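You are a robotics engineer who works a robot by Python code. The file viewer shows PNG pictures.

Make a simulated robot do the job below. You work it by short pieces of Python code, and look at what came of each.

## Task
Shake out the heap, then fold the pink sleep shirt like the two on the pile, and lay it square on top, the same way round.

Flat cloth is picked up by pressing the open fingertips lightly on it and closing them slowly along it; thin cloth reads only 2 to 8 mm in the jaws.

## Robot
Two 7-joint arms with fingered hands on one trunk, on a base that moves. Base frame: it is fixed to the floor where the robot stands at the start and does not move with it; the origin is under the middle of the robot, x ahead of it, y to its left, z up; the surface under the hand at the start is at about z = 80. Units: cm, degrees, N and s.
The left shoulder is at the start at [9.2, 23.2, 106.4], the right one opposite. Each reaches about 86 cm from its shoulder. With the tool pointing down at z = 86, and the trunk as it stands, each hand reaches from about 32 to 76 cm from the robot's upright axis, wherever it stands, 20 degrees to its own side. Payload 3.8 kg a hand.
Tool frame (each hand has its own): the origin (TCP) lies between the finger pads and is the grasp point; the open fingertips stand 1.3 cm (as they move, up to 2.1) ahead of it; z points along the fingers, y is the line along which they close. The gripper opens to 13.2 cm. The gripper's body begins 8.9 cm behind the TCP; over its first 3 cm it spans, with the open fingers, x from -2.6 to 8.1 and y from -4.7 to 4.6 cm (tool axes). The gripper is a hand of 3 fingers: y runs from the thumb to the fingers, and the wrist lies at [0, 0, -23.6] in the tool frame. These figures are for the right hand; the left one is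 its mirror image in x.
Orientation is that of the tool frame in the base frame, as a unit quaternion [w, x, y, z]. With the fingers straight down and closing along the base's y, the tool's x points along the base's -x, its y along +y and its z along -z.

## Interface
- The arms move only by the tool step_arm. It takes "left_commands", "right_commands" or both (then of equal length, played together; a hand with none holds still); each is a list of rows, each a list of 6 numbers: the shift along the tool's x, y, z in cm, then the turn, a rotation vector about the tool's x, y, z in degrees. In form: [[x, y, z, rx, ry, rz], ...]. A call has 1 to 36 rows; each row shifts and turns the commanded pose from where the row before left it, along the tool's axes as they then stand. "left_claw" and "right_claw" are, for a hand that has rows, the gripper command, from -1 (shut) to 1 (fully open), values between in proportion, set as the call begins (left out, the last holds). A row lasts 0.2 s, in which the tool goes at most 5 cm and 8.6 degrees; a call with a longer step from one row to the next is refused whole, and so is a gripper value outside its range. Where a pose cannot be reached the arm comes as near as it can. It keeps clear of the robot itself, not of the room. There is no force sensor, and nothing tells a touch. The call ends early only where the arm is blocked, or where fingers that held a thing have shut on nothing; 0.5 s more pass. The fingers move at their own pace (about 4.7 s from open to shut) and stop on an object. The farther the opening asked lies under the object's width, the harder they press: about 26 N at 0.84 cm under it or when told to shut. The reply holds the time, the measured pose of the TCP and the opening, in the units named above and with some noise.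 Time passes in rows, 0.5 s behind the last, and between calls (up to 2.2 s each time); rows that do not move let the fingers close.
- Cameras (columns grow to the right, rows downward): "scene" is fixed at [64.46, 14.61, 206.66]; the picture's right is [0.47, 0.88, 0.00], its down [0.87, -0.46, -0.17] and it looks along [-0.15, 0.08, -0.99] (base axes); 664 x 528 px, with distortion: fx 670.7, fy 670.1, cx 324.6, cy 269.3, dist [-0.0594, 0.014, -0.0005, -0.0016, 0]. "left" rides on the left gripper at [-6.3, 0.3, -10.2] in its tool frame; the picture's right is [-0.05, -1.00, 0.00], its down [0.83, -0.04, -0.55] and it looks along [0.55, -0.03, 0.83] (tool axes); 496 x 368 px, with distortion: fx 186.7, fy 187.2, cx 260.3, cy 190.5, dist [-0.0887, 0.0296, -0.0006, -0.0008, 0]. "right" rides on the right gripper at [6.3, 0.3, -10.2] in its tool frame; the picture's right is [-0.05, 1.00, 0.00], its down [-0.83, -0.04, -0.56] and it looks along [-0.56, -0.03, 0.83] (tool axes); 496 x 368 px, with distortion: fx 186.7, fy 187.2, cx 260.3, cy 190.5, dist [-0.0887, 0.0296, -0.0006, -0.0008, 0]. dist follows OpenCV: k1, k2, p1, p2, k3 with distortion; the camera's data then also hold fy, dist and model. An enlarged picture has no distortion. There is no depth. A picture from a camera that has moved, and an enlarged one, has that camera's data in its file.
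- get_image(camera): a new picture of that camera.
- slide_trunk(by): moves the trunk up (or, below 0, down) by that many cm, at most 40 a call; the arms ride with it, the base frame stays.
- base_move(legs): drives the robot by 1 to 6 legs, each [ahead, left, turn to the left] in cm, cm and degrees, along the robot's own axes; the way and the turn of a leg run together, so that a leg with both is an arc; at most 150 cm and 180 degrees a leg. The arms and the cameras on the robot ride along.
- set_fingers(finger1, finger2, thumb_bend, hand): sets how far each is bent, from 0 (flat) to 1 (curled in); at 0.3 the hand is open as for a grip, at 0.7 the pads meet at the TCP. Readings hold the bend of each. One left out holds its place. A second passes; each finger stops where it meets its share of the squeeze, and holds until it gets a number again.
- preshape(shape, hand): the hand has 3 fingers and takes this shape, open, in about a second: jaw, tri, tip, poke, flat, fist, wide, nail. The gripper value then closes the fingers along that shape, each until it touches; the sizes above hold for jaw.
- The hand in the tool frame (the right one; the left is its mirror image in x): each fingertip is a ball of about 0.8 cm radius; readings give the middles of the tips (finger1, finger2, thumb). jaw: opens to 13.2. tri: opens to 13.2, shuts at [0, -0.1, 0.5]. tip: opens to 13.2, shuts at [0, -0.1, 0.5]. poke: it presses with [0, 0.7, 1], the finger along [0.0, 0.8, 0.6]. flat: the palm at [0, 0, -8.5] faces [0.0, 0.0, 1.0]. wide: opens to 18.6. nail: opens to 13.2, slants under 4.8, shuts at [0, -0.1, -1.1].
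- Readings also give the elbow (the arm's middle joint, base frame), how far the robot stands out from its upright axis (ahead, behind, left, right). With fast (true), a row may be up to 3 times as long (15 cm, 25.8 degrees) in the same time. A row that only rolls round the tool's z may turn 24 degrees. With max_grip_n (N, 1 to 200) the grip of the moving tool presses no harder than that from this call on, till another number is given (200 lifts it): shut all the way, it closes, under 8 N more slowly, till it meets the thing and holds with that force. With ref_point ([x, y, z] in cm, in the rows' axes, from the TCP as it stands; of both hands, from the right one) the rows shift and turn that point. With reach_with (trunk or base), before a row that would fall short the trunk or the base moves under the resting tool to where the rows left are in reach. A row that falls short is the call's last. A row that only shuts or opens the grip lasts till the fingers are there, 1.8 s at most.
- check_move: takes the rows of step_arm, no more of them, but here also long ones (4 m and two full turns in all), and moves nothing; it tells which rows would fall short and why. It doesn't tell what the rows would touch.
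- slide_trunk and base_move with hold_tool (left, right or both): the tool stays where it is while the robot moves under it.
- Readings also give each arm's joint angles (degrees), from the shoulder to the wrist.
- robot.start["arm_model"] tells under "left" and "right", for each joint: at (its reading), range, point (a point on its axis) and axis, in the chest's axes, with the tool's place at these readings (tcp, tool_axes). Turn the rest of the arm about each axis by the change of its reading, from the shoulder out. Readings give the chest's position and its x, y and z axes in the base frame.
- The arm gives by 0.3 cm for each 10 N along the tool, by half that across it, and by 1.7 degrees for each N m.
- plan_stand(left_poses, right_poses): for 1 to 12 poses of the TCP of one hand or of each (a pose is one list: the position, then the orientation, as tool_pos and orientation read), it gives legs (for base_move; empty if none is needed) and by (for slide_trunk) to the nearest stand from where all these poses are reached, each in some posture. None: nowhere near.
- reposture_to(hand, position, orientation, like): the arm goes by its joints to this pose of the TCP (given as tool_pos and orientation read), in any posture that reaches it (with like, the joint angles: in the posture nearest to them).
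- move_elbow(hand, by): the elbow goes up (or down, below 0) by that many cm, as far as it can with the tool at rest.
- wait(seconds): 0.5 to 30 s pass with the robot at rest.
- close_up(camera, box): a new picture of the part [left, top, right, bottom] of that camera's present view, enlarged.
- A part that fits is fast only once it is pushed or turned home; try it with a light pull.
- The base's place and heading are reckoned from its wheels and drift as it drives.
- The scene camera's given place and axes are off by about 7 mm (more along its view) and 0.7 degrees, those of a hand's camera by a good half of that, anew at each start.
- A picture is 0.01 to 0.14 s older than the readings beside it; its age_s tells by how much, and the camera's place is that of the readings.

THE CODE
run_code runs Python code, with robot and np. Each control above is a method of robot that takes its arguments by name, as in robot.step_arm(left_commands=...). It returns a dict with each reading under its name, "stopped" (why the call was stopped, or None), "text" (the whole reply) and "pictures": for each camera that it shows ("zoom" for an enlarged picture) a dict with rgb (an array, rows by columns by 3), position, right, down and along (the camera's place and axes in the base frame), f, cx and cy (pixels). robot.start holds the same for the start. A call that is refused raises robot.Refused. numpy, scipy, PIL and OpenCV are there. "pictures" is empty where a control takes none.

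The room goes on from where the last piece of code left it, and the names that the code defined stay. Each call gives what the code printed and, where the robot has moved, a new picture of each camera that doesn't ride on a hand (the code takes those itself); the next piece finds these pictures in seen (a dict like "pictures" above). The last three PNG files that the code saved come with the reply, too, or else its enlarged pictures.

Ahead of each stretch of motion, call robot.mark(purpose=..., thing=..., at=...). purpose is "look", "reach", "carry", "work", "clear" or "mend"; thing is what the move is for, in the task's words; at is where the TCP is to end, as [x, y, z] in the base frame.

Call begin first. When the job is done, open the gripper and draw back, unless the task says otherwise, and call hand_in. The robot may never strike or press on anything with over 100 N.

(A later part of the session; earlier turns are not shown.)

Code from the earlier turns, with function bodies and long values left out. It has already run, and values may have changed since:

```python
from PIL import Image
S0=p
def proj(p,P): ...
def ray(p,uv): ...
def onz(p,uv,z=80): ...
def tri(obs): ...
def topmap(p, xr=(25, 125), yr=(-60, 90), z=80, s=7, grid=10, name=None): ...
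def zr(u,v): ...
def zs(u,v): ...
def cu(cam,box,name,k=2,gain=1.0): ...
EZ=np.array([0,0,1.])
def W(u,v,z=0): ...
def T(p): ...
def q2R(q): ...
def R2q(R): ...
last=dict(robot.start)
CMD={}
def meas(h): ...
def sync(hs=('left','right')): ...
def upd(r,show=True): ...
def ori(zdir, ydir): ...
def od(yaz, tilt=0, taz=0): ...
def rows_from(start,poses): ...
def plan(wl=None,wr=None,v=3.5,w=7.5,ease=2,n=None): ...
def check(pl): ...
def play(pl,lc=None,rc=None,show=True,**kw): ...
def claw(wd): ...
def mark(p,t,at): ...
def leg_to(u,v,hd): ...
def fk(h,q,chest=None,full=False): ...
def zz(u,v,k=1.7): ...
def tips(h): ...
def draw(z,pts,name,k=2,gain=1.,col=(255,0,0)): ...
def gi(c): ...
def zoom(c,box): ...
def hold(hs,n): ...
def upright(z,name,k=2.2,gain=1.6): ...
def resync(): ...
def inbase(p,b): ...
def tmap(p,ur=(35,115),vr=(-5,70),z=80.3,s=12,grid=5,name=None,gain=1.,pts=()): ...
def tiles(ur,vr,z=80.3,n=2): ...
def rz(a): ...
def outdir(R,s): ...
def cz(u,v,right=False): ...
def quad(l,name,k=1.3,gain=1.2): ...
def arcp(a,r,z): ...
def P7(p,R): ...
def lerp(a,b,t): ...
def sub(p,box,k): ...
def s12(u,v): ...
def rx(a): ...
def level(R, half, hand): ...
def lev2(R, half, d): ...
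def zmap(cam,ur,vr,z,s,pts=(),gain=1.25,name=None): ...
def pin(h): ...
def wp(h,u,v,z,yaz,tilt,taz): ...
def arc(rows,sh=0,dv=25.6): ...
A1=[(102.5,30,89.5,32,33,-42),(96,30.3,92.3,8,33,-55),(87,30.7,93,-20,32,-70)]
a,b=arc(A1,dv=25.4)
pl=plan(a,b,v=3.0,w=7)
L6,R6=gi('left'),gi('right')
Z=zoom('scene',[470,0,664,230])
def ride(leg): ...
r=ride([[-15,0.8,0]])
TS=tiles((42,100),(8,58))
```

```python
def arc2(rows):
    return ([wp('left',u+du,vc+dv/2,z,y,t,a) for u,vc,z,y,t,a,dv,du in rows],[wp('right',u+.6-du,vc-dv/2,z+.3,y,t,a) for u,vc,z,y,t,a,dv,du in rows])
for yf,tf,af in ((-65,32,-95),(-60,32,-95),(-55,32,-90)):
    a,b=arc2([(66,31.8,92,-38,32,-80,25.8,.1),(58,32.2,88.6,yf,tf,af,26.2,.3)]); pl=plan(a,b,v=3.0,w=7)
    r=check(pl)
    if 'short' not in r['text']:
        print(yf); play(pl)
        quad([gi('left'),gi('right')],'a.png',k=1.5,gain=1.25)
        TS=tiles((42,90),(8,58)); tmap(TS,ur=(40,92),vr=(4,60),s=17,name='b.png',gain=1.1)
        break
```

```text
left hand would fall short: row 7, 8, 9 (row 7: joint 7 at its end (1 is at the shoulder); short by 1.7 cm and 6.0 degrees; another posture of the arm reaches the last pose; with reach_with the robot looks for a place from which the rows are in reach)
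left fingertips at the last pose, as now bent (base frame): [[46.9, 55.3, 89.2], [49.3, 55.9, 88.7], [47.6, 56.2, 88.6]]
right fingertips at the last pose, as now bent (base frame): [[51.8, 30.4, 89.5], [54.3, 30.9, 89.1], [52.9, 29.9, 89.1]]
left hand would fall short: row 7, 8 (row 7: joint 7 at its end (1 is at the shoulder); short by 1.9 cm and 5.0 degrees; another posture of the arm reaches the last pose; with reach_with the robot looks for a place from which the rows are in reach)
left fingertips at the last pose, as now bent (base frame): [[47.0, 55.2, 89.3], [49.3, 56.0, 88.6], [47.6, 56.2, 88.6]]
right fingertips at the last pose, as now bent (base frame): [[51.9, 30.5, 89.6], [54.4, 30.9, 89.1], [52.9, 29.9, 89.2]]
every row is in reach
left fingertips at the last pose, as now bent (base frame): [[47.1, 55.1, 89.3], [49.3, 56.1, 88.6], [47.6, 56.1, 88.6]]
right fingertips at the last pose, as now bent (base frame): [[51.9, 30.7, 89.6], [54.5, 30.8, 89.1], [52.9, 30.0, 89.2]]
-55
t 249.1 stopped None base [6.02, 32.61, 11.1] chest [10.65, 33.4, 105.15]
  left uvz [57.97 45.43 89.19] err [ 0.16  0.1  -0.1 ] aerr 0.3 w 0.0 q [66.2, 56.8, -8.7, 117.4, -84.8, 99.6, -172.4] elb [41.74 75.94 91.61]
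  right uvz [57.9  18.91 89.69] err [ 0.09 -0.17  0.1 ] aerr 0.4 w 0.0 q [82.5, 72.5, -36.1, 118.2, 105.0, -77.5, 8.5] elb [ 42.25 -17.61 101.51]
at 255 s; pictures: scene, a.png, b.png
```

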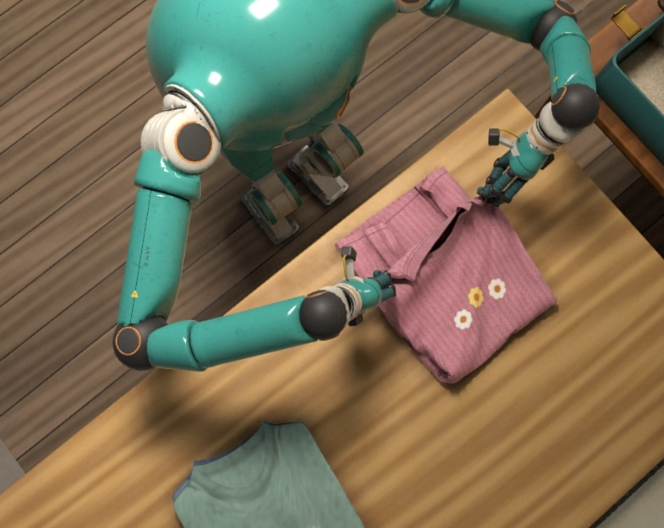

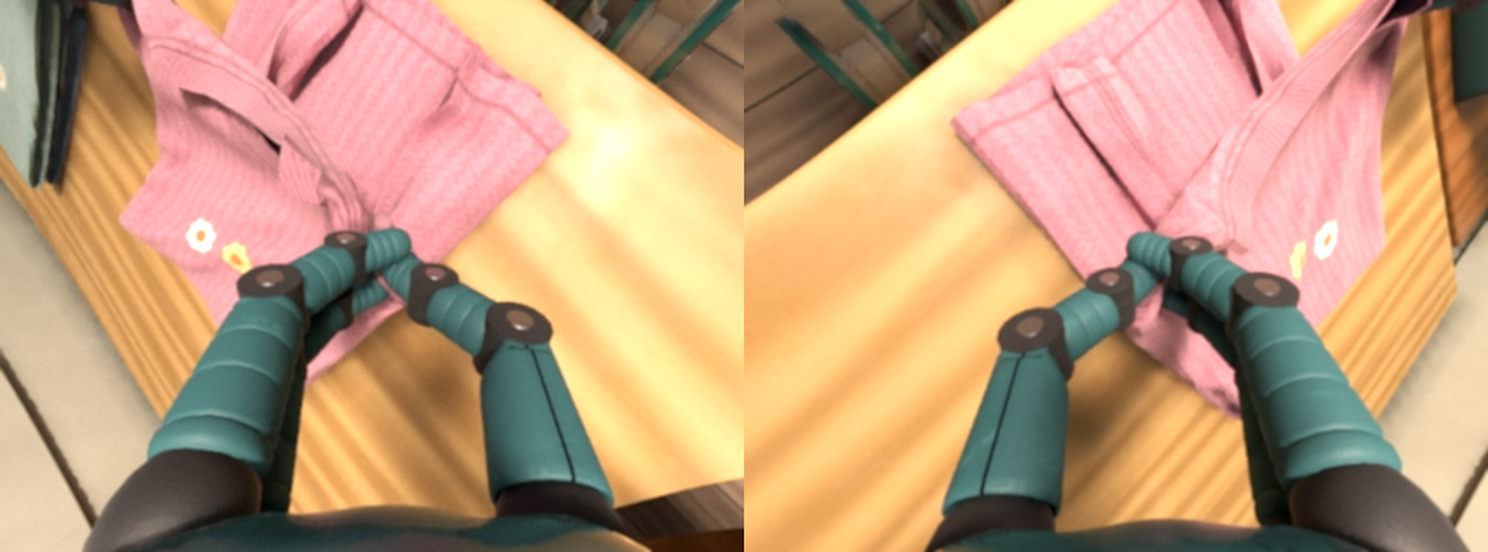

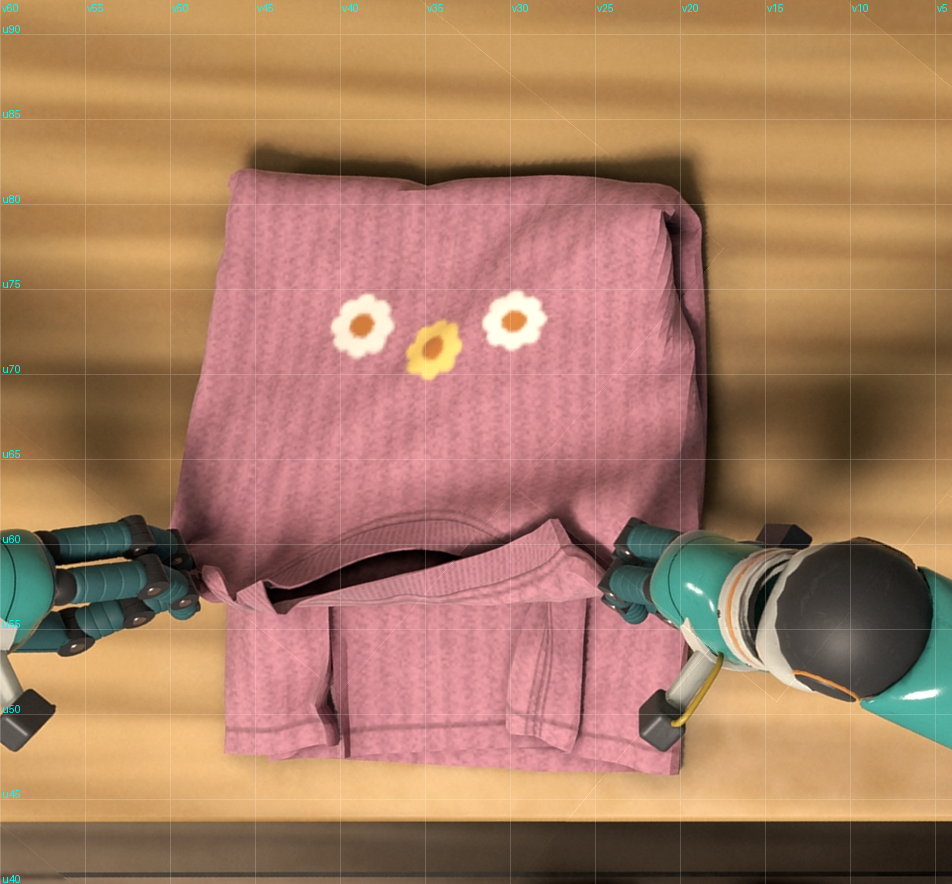

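```python
a=[wp('left',55.3,45.3,87,-55,32,-90),wp('left',52.8,45.3,85.6,-55,32,-90)]
b=[wp('right',55.3,19.2,87.3,-80,30,-100),wp('right',52.6,19.2,85.9,-105,28,-112)]
pl=plan(a,b,v=3.0,w=7)
r=check(pl)
if 'short' not in r['text']:
    play(pl)
    quad([gi('left'),gi('right')],'a.png',k=1.5,gain=1.1)
    TS=tiles((42,90),(8,58)); tmap(TS,ur=(40,92),vr=(4,60),s=17,name='b.png',gain=1.1)
```

```text
every row is in reach
left fingertips at the last pose, as now bent (base frame): [[41.7, 54.0, 86.3], [43.9, 55.0, 85.6], [42.2, 55.1, 85.7]]
right fingertips at the last pose, as now bent (base frame): [[46.3, 28.3, 86.1], [48.0, 30.2, 86.3], [47.5, 28.5, 86.0]]
t 260.9 stopped None base [6.02, 32.6, 11.1] chest [10.66, 33.4, 105.15]
  left uvz [52.48 45.43 86.2 ] err [ 0.17  0.11 -0.09] aerr 0.4 w 0.0 q [55.7, 58.5, -5.4, 129.5, -85.7, 96.0, -168.8] elb [37.69 78.08 89.61]
  right uvz [52.17 18.66 86.55] err [ 0.04 -0.12  0.09] aerr 0.3 w 0.0 q [79.0, 68.5, -35.3, 121.9, 106.7, -86.4, -35.5] elb [ 42.74 -16.78  98.99]
at 267 s; pictures: scene, a.png, b.png
```

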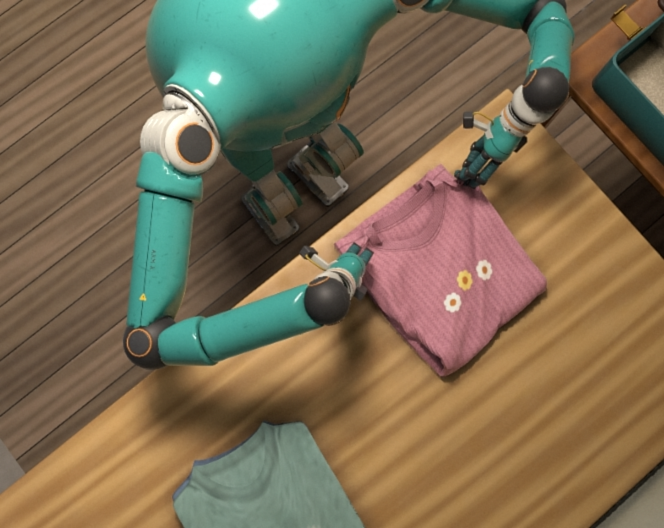

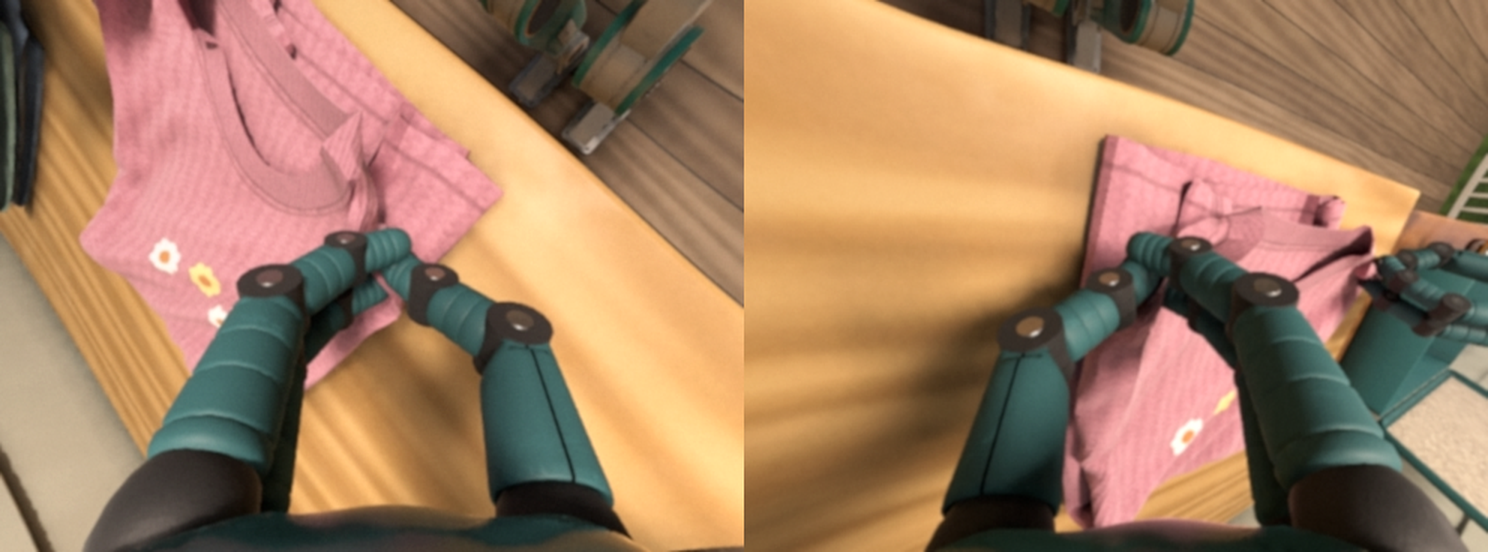

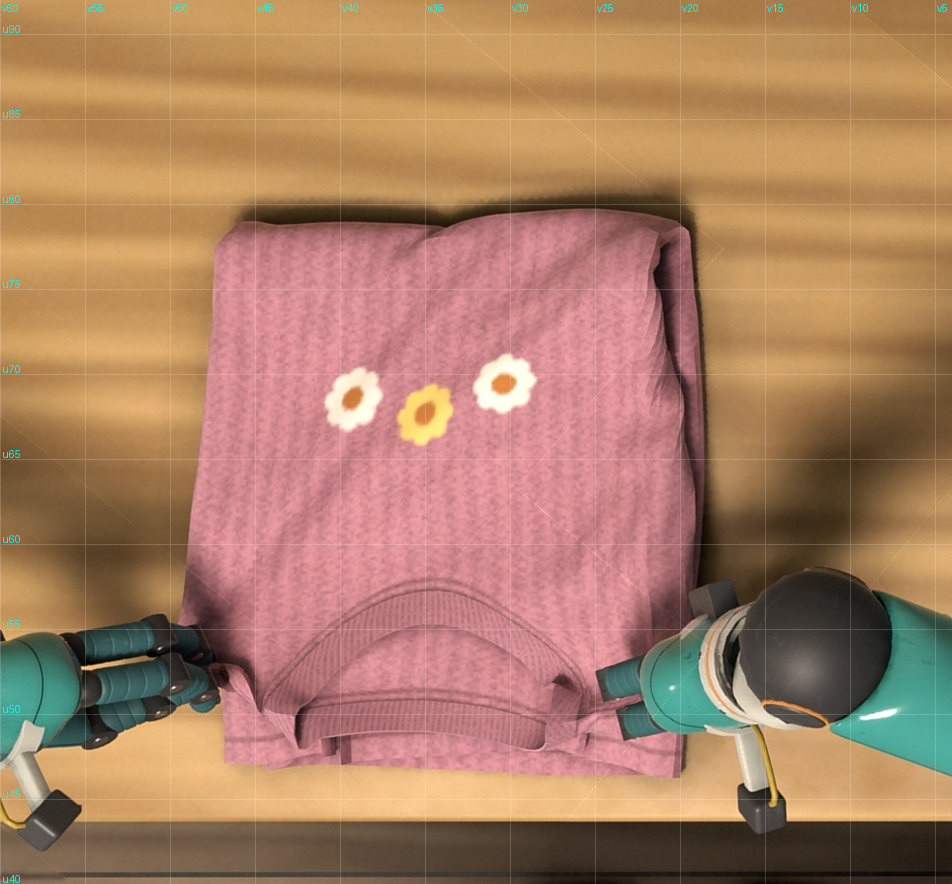

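```python
L7,R7=gi('left'),gi('right')
print('L hem corner',T(onz(L7,[zz(502,197,1.5)],80.4)[0]),'R hem corner',T(onz(R7,[zz(1106-744,136,1.5)],80.4)[0]))
print(pin('left'),pin('right'))
a=zmap('left',(42,60),(36,52),80.5,32,[pin('left')[:2]],gain=1.0); b=zmap('right',(42,60),(13,29),80.5,32,[pin('right')[:2]],gain=1.2)
Image.fromarray(np.concatenate([np.array(a),np.array(b)],1)).save('a.png')
a=zoom('left',[180,60,360,240]); b=zoom('right',[200,70,380,250]); quad([a,b],'b.png',k=1.2,gain=1.1)
```

```text
L hem corner [47.16 45.76 80.4 ] R hem corner [46.51 19.1  80.4 ]
[52.8 45.3 85.6] [52.6 19.2 85.9]
at 274 s; pictures: a.png, b.png
```

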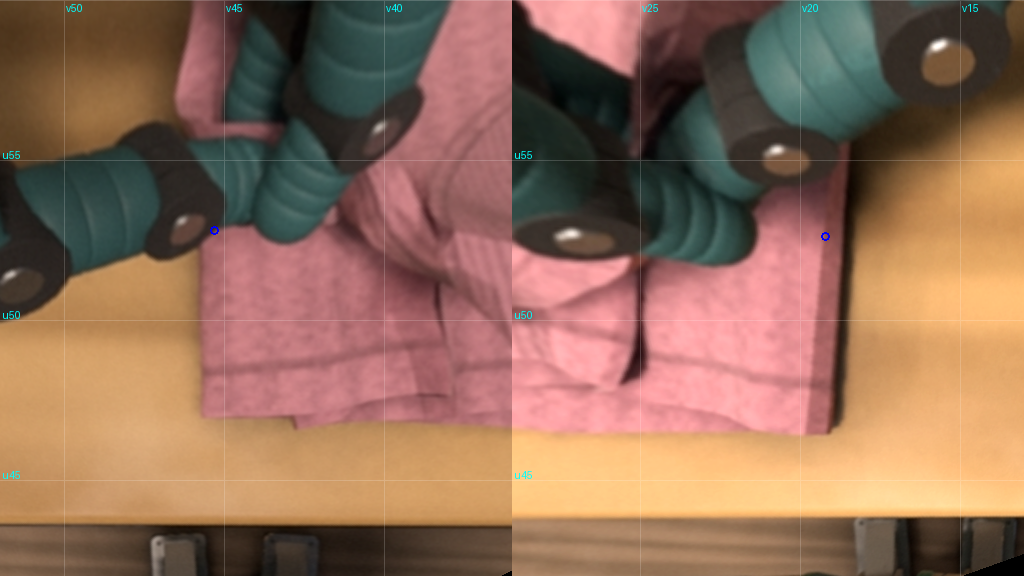

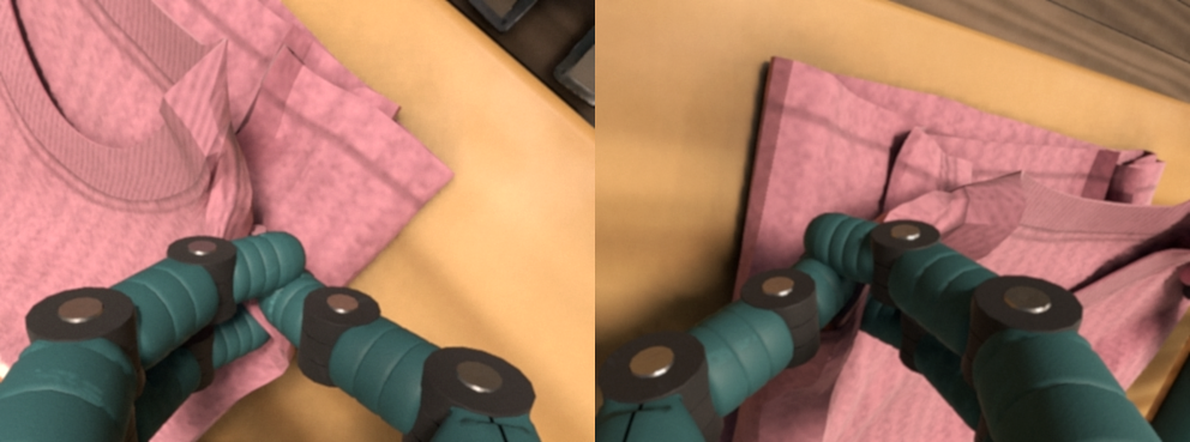

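```python
a=[wp('left',50.6,45.2,84.2,-56,32,-90),wp('left',48.9,45.1,82.7,-57,31,-90)]
b=[wp('right',50.2,19.1,84.5,-108,27,-112),wp('right',48.3,19.0,83.0,-110,26,-112)]
pl=plan(a,b,v=2.0,w=7)
r=check(pl)
if 'short' not in r['text']:
    play(pl)
    quad([gi('left'),gi('right')],'a.png',k=1.5,gain=1.1)
    TS=tiles((42,90),(8,58)); tmap(TS,ur=(38,86),vr=(4,60),s=17,name='b.png',gain=1.1)
```

```text
every row is in reach
left fingertips at the last pose, as now bent (base frame): [[37.9, 53.1, 83.3], [40.1, 54.0, 82.7], [38.4, 54.1, 82.8]]
right fingertips at the last pose, as now bent (base frame): [[42.2, 27.1, 83.2], [43.8, 29.1, 83.3], [43.4, 27.5, 83.1]]
t 275.7 stopped None base [6.02, 32.6, 11.1] chest [10.68, 33.38, 105.09]
  left uvz [48.61 45.18 83.25] err [ 0.21  0.05 -0.13] aerr 0.4 w 0.0 q [48.5, 58.8, -5.1, 137.5, -89.3, 93.8, -168.5] elb [34.81 79.05 88.12]
  right uvz [47.86 18.42 83.64] err [ 0.02 -0.12  0.09] aerr 0.4 w 0.0 q [74.4, 71.5, -36.4, 132.1, 102.2, -82.1, -35.1] elb [ 40.89 -18.24  98.61]
at 282 s; pictures: scene, a.png, b.png
```

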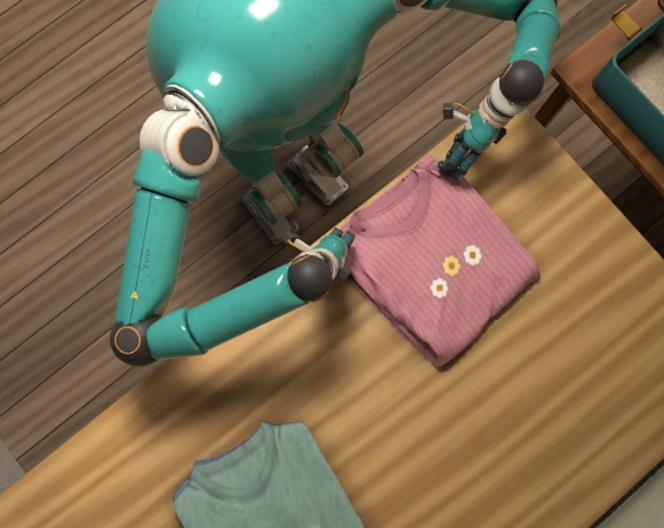

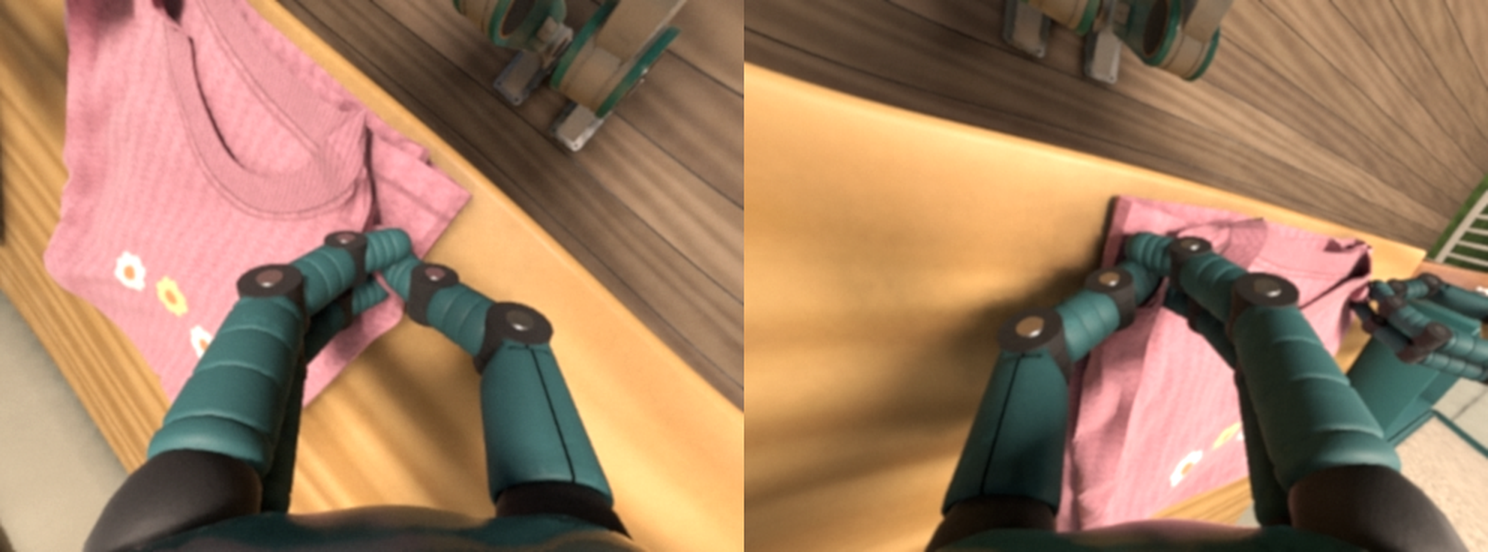

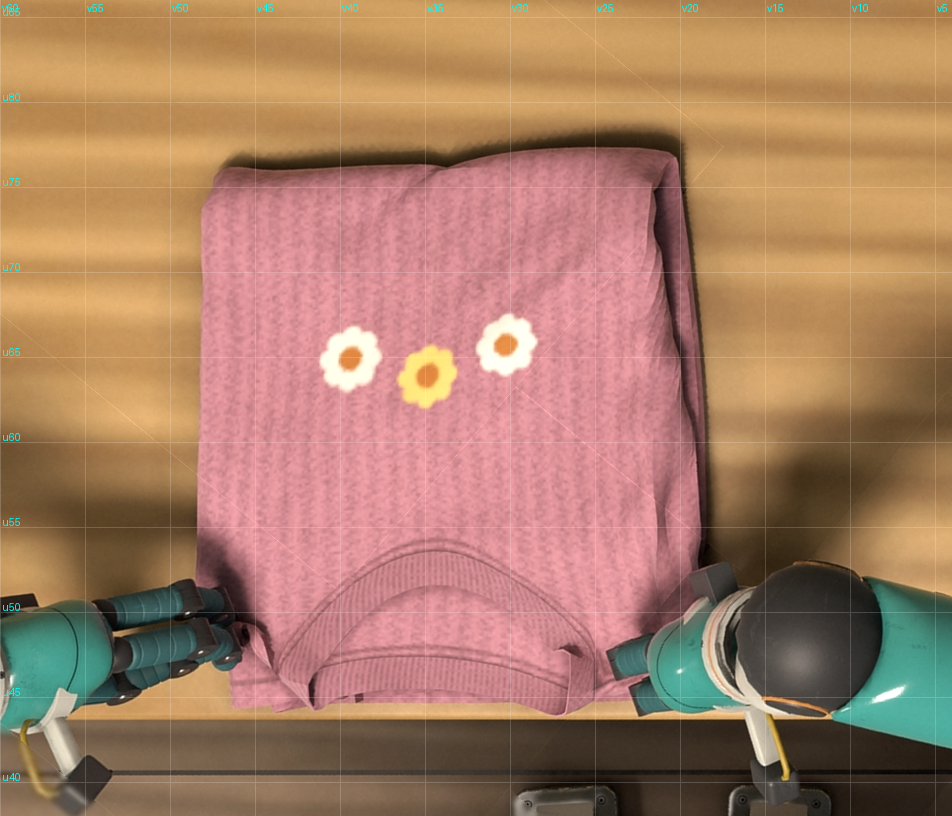

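```python
mark('mend','pink sleep shirt (shoulders onto the hem)',W(46,45,83))
a=[wp('left',50.5,45.1,86.5,-56,31,-90),wp('left',51,45.1,90,-55,31,-90),wp('left',48.6,45.1,91,-56,31,-90)]
b=[wp('right',50.0,19.0,86.8,-110,26,-112),wp('right',50.4,19.0,90.3,-110,26,-112),wp('right',48.0,19.0,91.3,-110,26,-112)]
pl=plan(a,b,v=2.2,w=7)
r=check(pl)
if 'short' not in r['text']:
    play(pl)
    quad([gi('left'),gi('right')],'a.png',k=1.5,gain=1.1)
    TS=tiles((40,86),(8,58)); tmap(TS,ur=(38,86),vr=(4,60),s=17,name='b.png',gain=1.1)
```

```text
every row is in reach
left fingertips at the last pose, as now bent (base frame): [[37.6, 53.0, 91.6], [39.8, 53.9, 91.0], [38.1, 54.0, 91.1]]
right fingertips at the last pose, as now bent (base frame): [[41.9, 27.1, 91.5], [43.5, 29.1, 91.6], [43.1, 27.5, 91.4]]
t 285.5 stopped None base [6.02, 32.6, 11.1] chest [10.65, 33.38, 105.23]
  left uvz [48.37 45.2  91.54] err [ 0.27  0.08 -0.15] aerr 0.3 w 0.0 q [61.7, 61.4, -0.9, 136.6, -76.3, 99.5, -158.0] elb [39.36 78.48 92.6 ]
  right uvz [47.58 18.49 91.94] err [ 0.05 -0.06  0.09] aerr 0.4 w 0.0 q [84.3, 72.5, -30.8, 130.6, 114.1, -88.5, -30.0] elb [ 42.48 -17.56 102.5 ]
at 292 s; pictures: scene, a.png, b.png
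```

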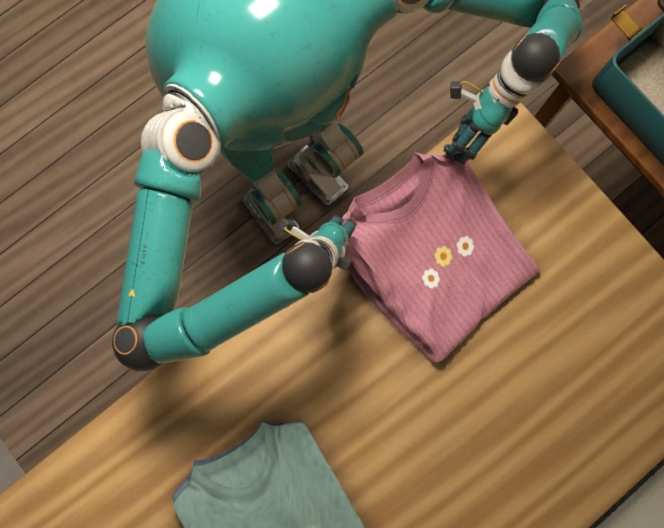

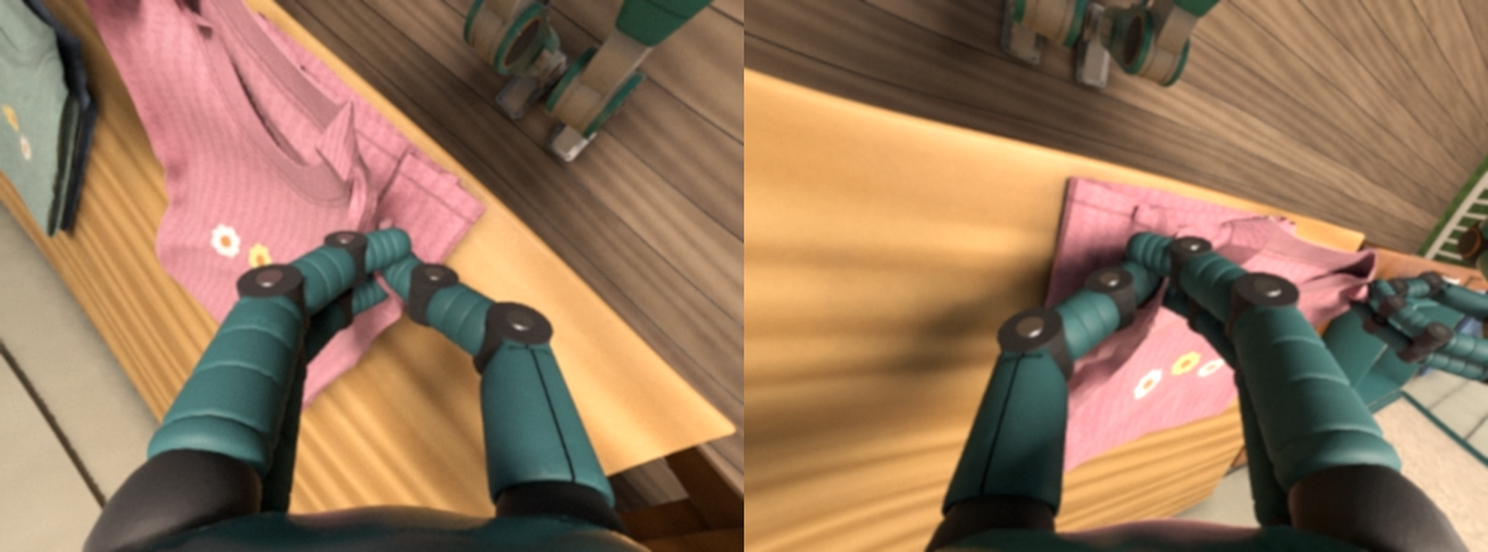

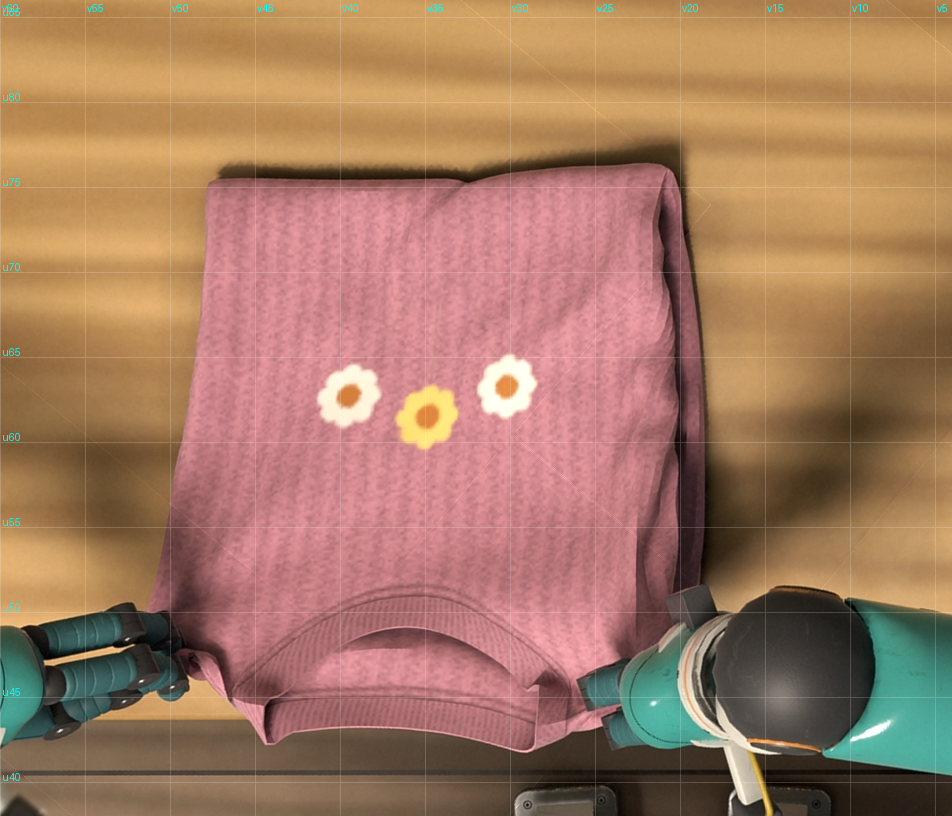

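```python
L7,R7=gi('left'),gi('right')
print('L hem corner',T(onz(L7,[zz(485,208,1.5)],80.4)[0]),'R hem corner',T(onz(R7,[zz(1070-744,178,1.5)],80.4)[0]))
for yf,tf,af in ((-62,31,-90),(-60,28,-90),(-57,26,-90)):
    a=[wp('left',47.5,45.1,87,-59,31,-90),wp('left',46.8,45.1,84.3,yf,tf,af),wp('left',46.5,45.1,82.7,yf,tf,af)]
    b=[wp('right',47.0,19.0,87.3,-110,26,-112),wp('right',46.3,19.0,84.6,-110,26,-112),wp('right',46.0,19.0,83.0,-110,26,-112)]
    pl=plan(a,b,v=2.0,w=7)
    r=check(pl)
    if 'short' not in r['text']:
        play(pl)
        quad([gi('left'),gi('right')],'a.png',k=1.5,gain=1.1)
        TS=tiles((40,86),(8,58)); tmap(TS,ur=(36,84),vr=(4,60),s=17,name='b.png',gain=1.1)
        break
```

```text
L hem corner [44.36 44.97 80.4 ] R hem corner [45.28 18.28 80.4 ]
every row is in reach
left fingertips at the last pose, as now bent (base frame): [[35.4, 52.7, 83.3], [37.8, 53.4, 82.7], [36.1, 53.7, 82.7]]
right fingertips at the last pose, as now bent (base frame): [[39.9, 26.7, 83.2], [41.5, 28.7, 83.3], [41.1, 27.0, 83.1]]
t 297.5 stopped None base [6.02, 32.6, 11.1] chest [10.64, 33.38, 105.23]
  left uvz [46.24 45.27 83.2 ] err [ 0.27  0.11 -0.16] aerr 0.4 w 0.0 q [45.1, 58.0, -2.6, 142.0, -89.4, 94.8, -171.8] elb [33.42 79.25 87.41]
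  right uvz [45.59 18.47 83.66] err [ 0.06 -0.08  0.11] aerr 0.4 w 0.0 q [72.3, 72.4, -35.0, 136.6, 101.7, -81.2, -32.1] elb [ 40.09 -18.79  98.59]
at 297 s; pictures: scene, a.png, b.png
```

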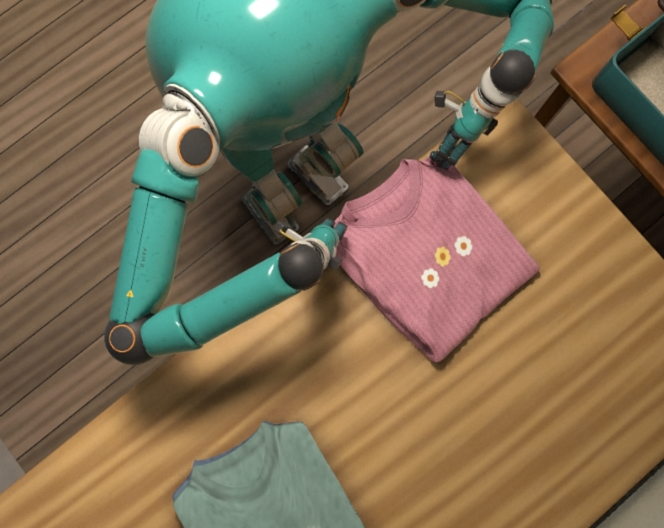

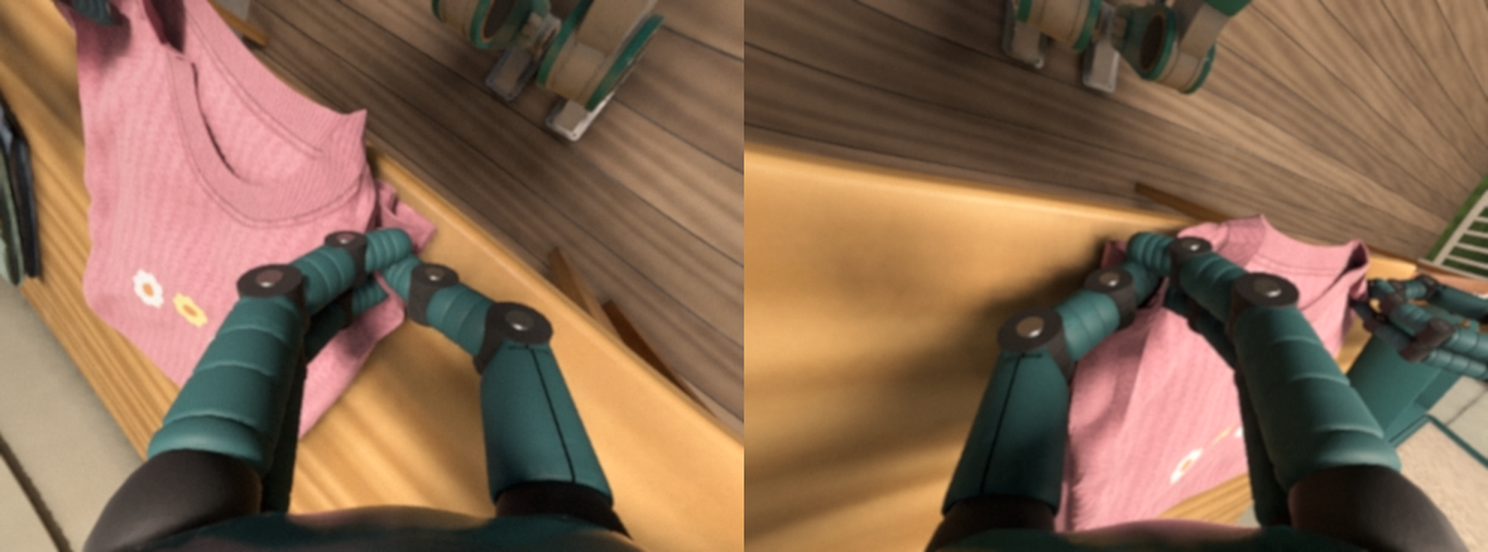

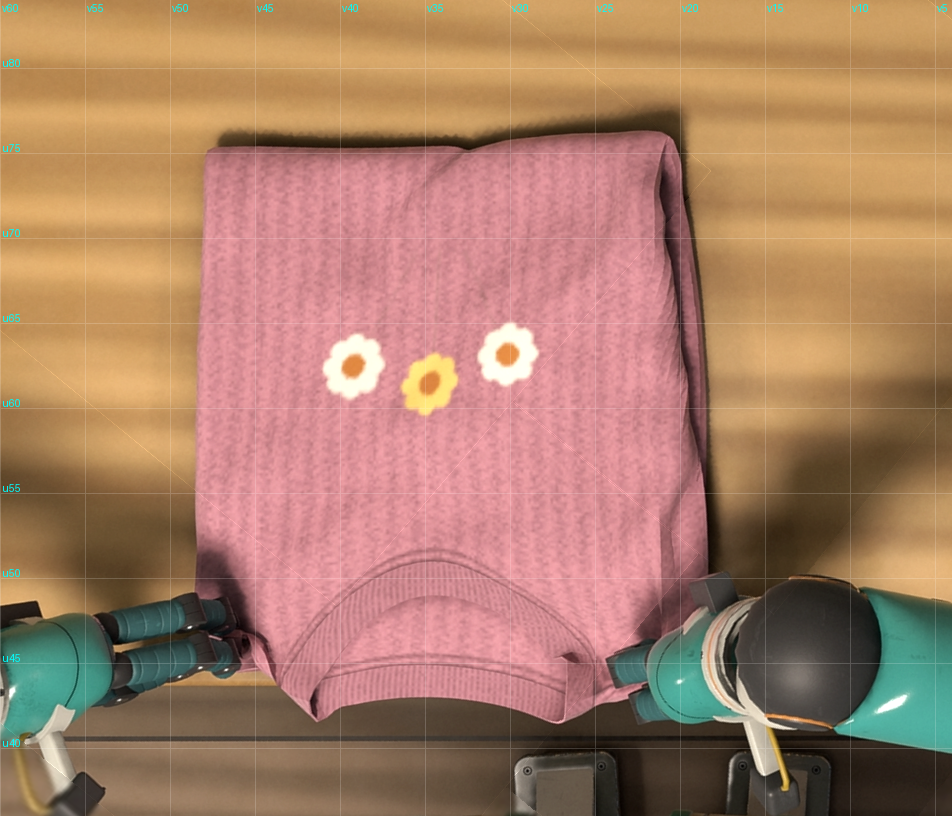

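```python
mark('clear','pink sleep shirt',W(46,46,88))
pL,RL=CMD['left']; pR,RR=CMD['right']
pl=hold(('left','right'),5)
for dz in (.6,1.8,3.2,4.4):
    pl['left'].append((pL+EZ*dz+W(.1,.15)*dz,RL)); pl['right'].append((pR+EZ*dz+W(.1,-.15)*dz,RR))
r=check(pl)
if 'short' not in r['text']:
    play(pl,lc=claw(2.8),rc=claw(2.8))
    quad([gi('left'),gi('right')],'a.png',k=1.5,gain=1.1)
    TS=tiles((40,86),(8,58)); tmap(TS,ur=(36,84),vr=(4,60),s=17,name='b.png',gain=1.1)
```

```text
every row is in reach
left fingertips at the last pose, as now bent (base frame): [[35.7, 53.4, 87.7], [38.1, 54.2, 87.1], [36.4, 54.4, 87.1]]
right fingertips at the last pose, as now bent (base frame): [[40.5, 26.1, 87.6], [42.1, 28.2, 87.7], [41.7, 26.5, 87.5]]
t 301.0 stopped None base [6.02, 32.6, 11.1] chest [10.64, 33.38, 105.23]
  left uvz [46.69 45.93 87.64] err [ 0.28  0.1  -0.12] aerr 0.4 w 2.96 q [51.6, 60.9, 1.2, 140.8, -80.9, 97.2, -167.9] elb [35.83 79.6  90.1 ]
  right uvz [46.08 17.88 87.94] err [ 0.11 -0.   -0.01] aerr 0.4 w 2.83 q [76.9, 74.1, -31.0, 135.2, 109.3, -84.6, -31.4] elb [ 40.59 -18.77 100.81]
at 301 s; pictures: scene, a.png, b.png
```

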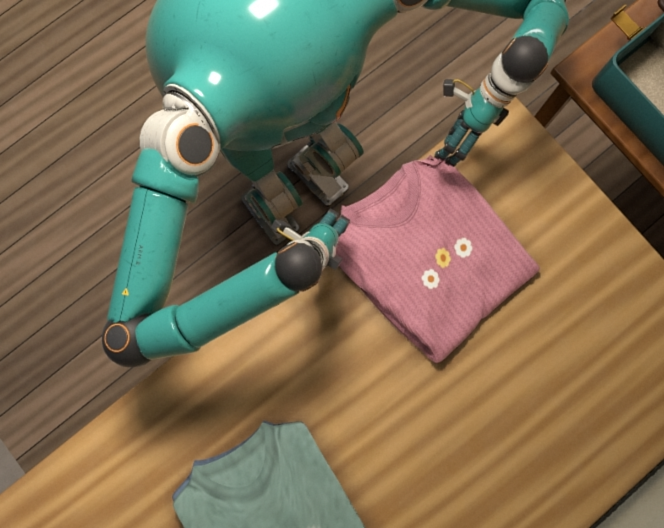

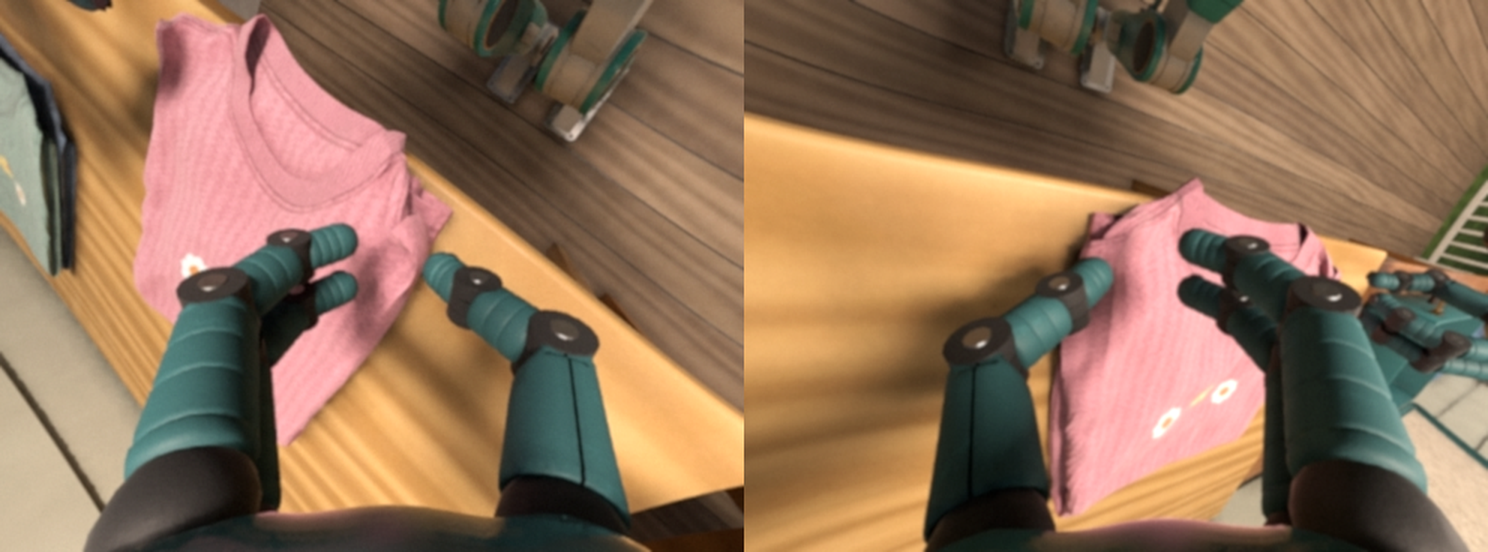

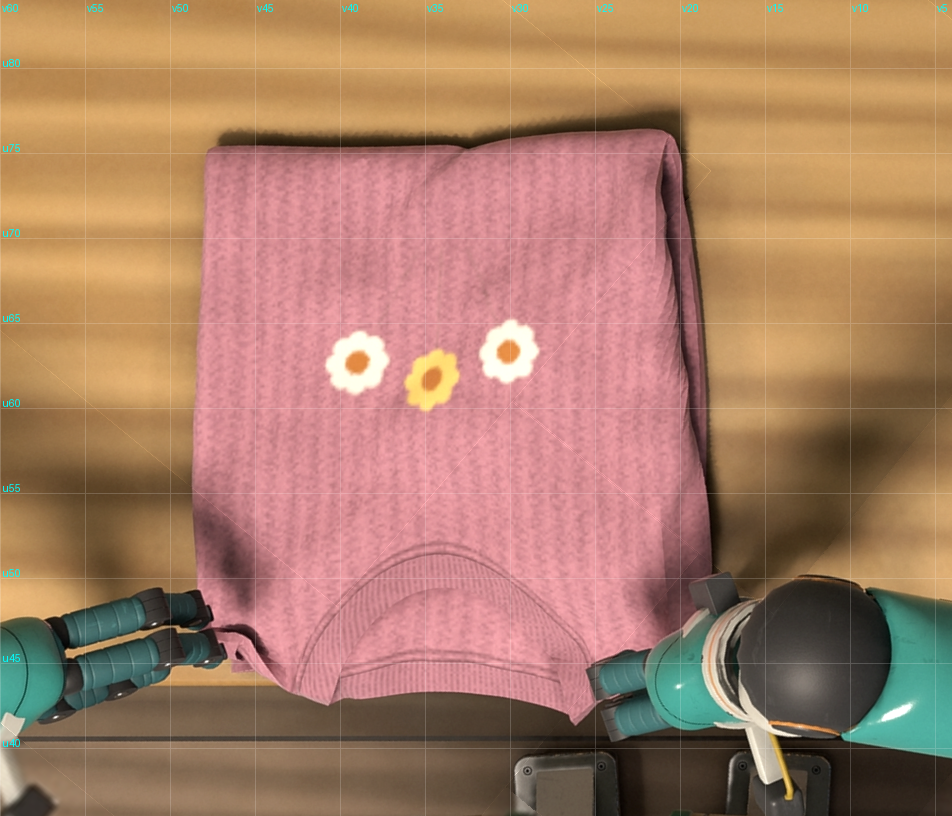

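```python
a=zmap('left',(40,56),(37,52),80.8,34,gain=1.0); b=zmap('right',(40,56),(12,27),80.8,34,gain=1.25)
Image.fromarray(np.concatenate([np.array(a),np.array(b)],1)).save('a.png')
ZL=zoom('left',[230,80,330,180]); ZR=zoom('right',[200,100,320,220]); quad([ZL,ZR],'b.png',k=1.4,gain=1.15)
ZL2=zoom('left',[80,0,200,90]); ZR2=zoom('right',[330,120,430,220]); print(ZL2['rgb'].shape,ZR2['rgb'].shape)
draw(ZL2,[],'c.png',k=1.5,gain=1.15)
```

```text
(369, 496, 3) (369, 496, 3)
at 301 s; pictures: a.png, b.png, c.png
```

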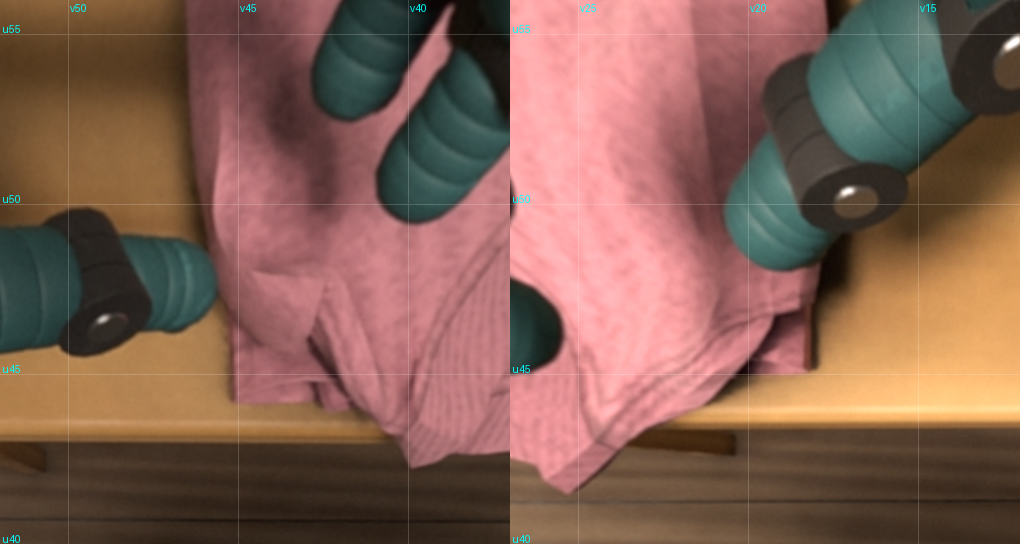

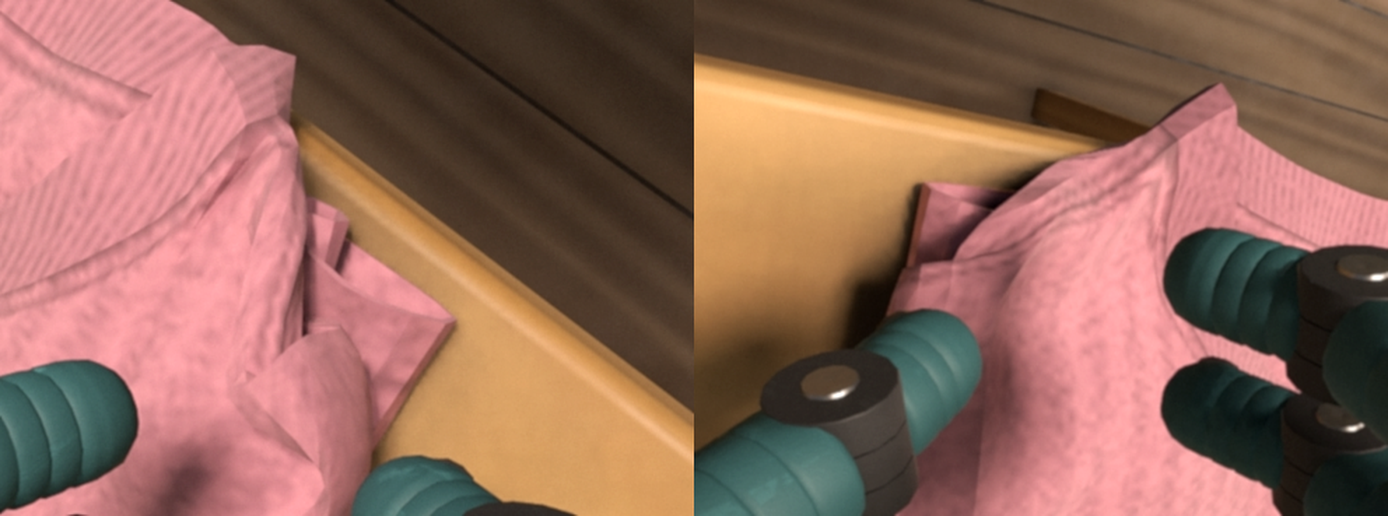

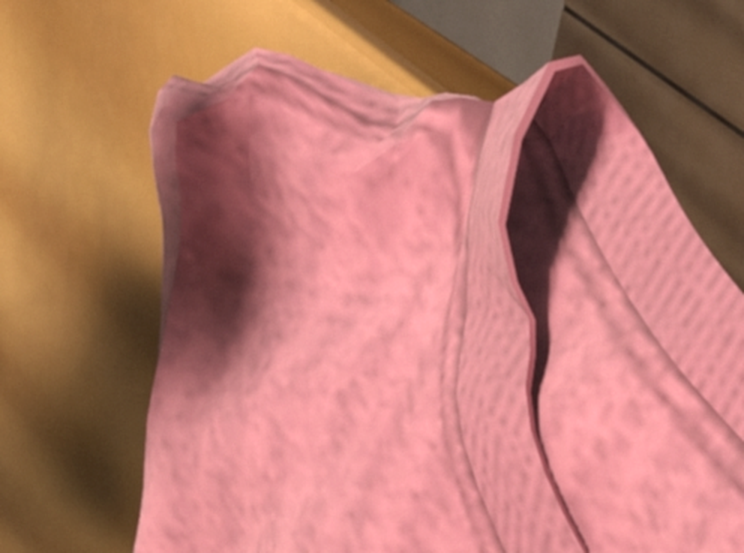

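```python
RL2=od(108,7,-72); RR2=od(72,7,72)
hL,hR=2.75,2.4
eL=W(np.cos(np.radians(108)),np.sin(np.radians(108))); eR=-W(np.cos(np.radians(72)),np.sin(np.radians(72)))   # outward
inL=W(48.0,42.2); inR=W(48.7,21.0)
cL=inL+eL*hL+EZ*81.6; cR=inR+eR*hR+EZ*81.7
for R,c,h in ((RL2,cL,hL),(RR2,cR,hR)):
    print([T(c+R.apply(x)).round(1) for x in ([1.2,h,.5],[-1.2,h,.5],[0,-h,.45],[0,0,-23.6])])
mark('reach','folded pink sleep shirt (both near corners)',cL)
pl=plan([(W(48,46,89.5),od(-20,22,-85)),(W(48,45.6,89.5),od(25,14,-80)),(W(47.5,45.2,88.5),od(68,9,-75)),(cL+EZ*5,RL2)],
        [(W(46.8,18,88.6),od(101,21,104)),(W(47.4,18.2,88.6),od(91,16,95)),(W(47.8,18.5,87.9),od(81,11,84)),(cR+EZ*5,RR2)],v=3,w=8.2,ease=1.5)
r=check(pl)
if 'short' not in r['text']:
    play(pl,lc=claw(2*hL-1.6),rc=claw(2*hR-1.6))
    tl,tr=tips('left'),tips('right'); print(T(tl),T(tr))
    a=zmap('left',(40,56),(37,52),80.8,34,[T(x)[:2] for x in tl],gain=1.0); b=zmap('right',(40,56),(12,27),80.8,34,[T(x)[:2] for x in tr],gain=1.25)
    Image.fromarray(np.concatenate([np.array(a),np.array(b)],1)).save('a.png')
    quad([gi('left'),gi('right')],'b.png',k=1.5,gain=1.1)
```

```text
[array([45.2, 47. , 80.8]), array([47.5, 47.7, 80.8]), array([48. , 42.2, 81.5]), array([ 46.3,  47.6, 105. ])]
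[array([47.6, 21.4, 81.5]), array([49.9, 20.7, 81.5]), array([47.2, 16.5, 81. ]), array([ 47.1,  16. , 105.1])]
every row is in reach
left fingertips at the last pose, as now bent (base frame): [[37.6, 55.8, 85.7], [35.5, 54.7, 85.7], [38.7, 51.4, 86.3]]
right fingertips at the last pose, as now bent (base frame): [[42.5, 30.1, 86.4], [44.9, 29.8, 86.5], [43.2, 25.5, 86.1]]
t 306.0 stopped None base [6.02, 32.6, 11.1] chest [10.65, 33.38, 105.15]
  left uvz [47.38 44.92 86.48] err [ 0.23  0.11 -0.12] aerr 0.2 w 3.93 q [87.0, 66.4, -38.5, 140.9, -84.9, 100.5, 20.6] elb [ 45.14  76.09 100.89]
  right uvz [48.06 18.63 86.67] err [ 0.1  -0.09 -0.03] aerr 0.3 w 3.19 q [95.2, 64.5, -47.5, 138.4, 94.7, -96.7, 23.0] elb [ 46.82 -13.11 103.13]
[[47.71 47.8  85.7 ]
 [45.45 47.07 85.69]
 [48.26 42.26 86.42]] [[47.7  21.32 86.32]
 [49.93 20.61 86.48]
 [47.36 16.29 86.  ]]
at 306 s; pictures: scene, a.png, b.png
```

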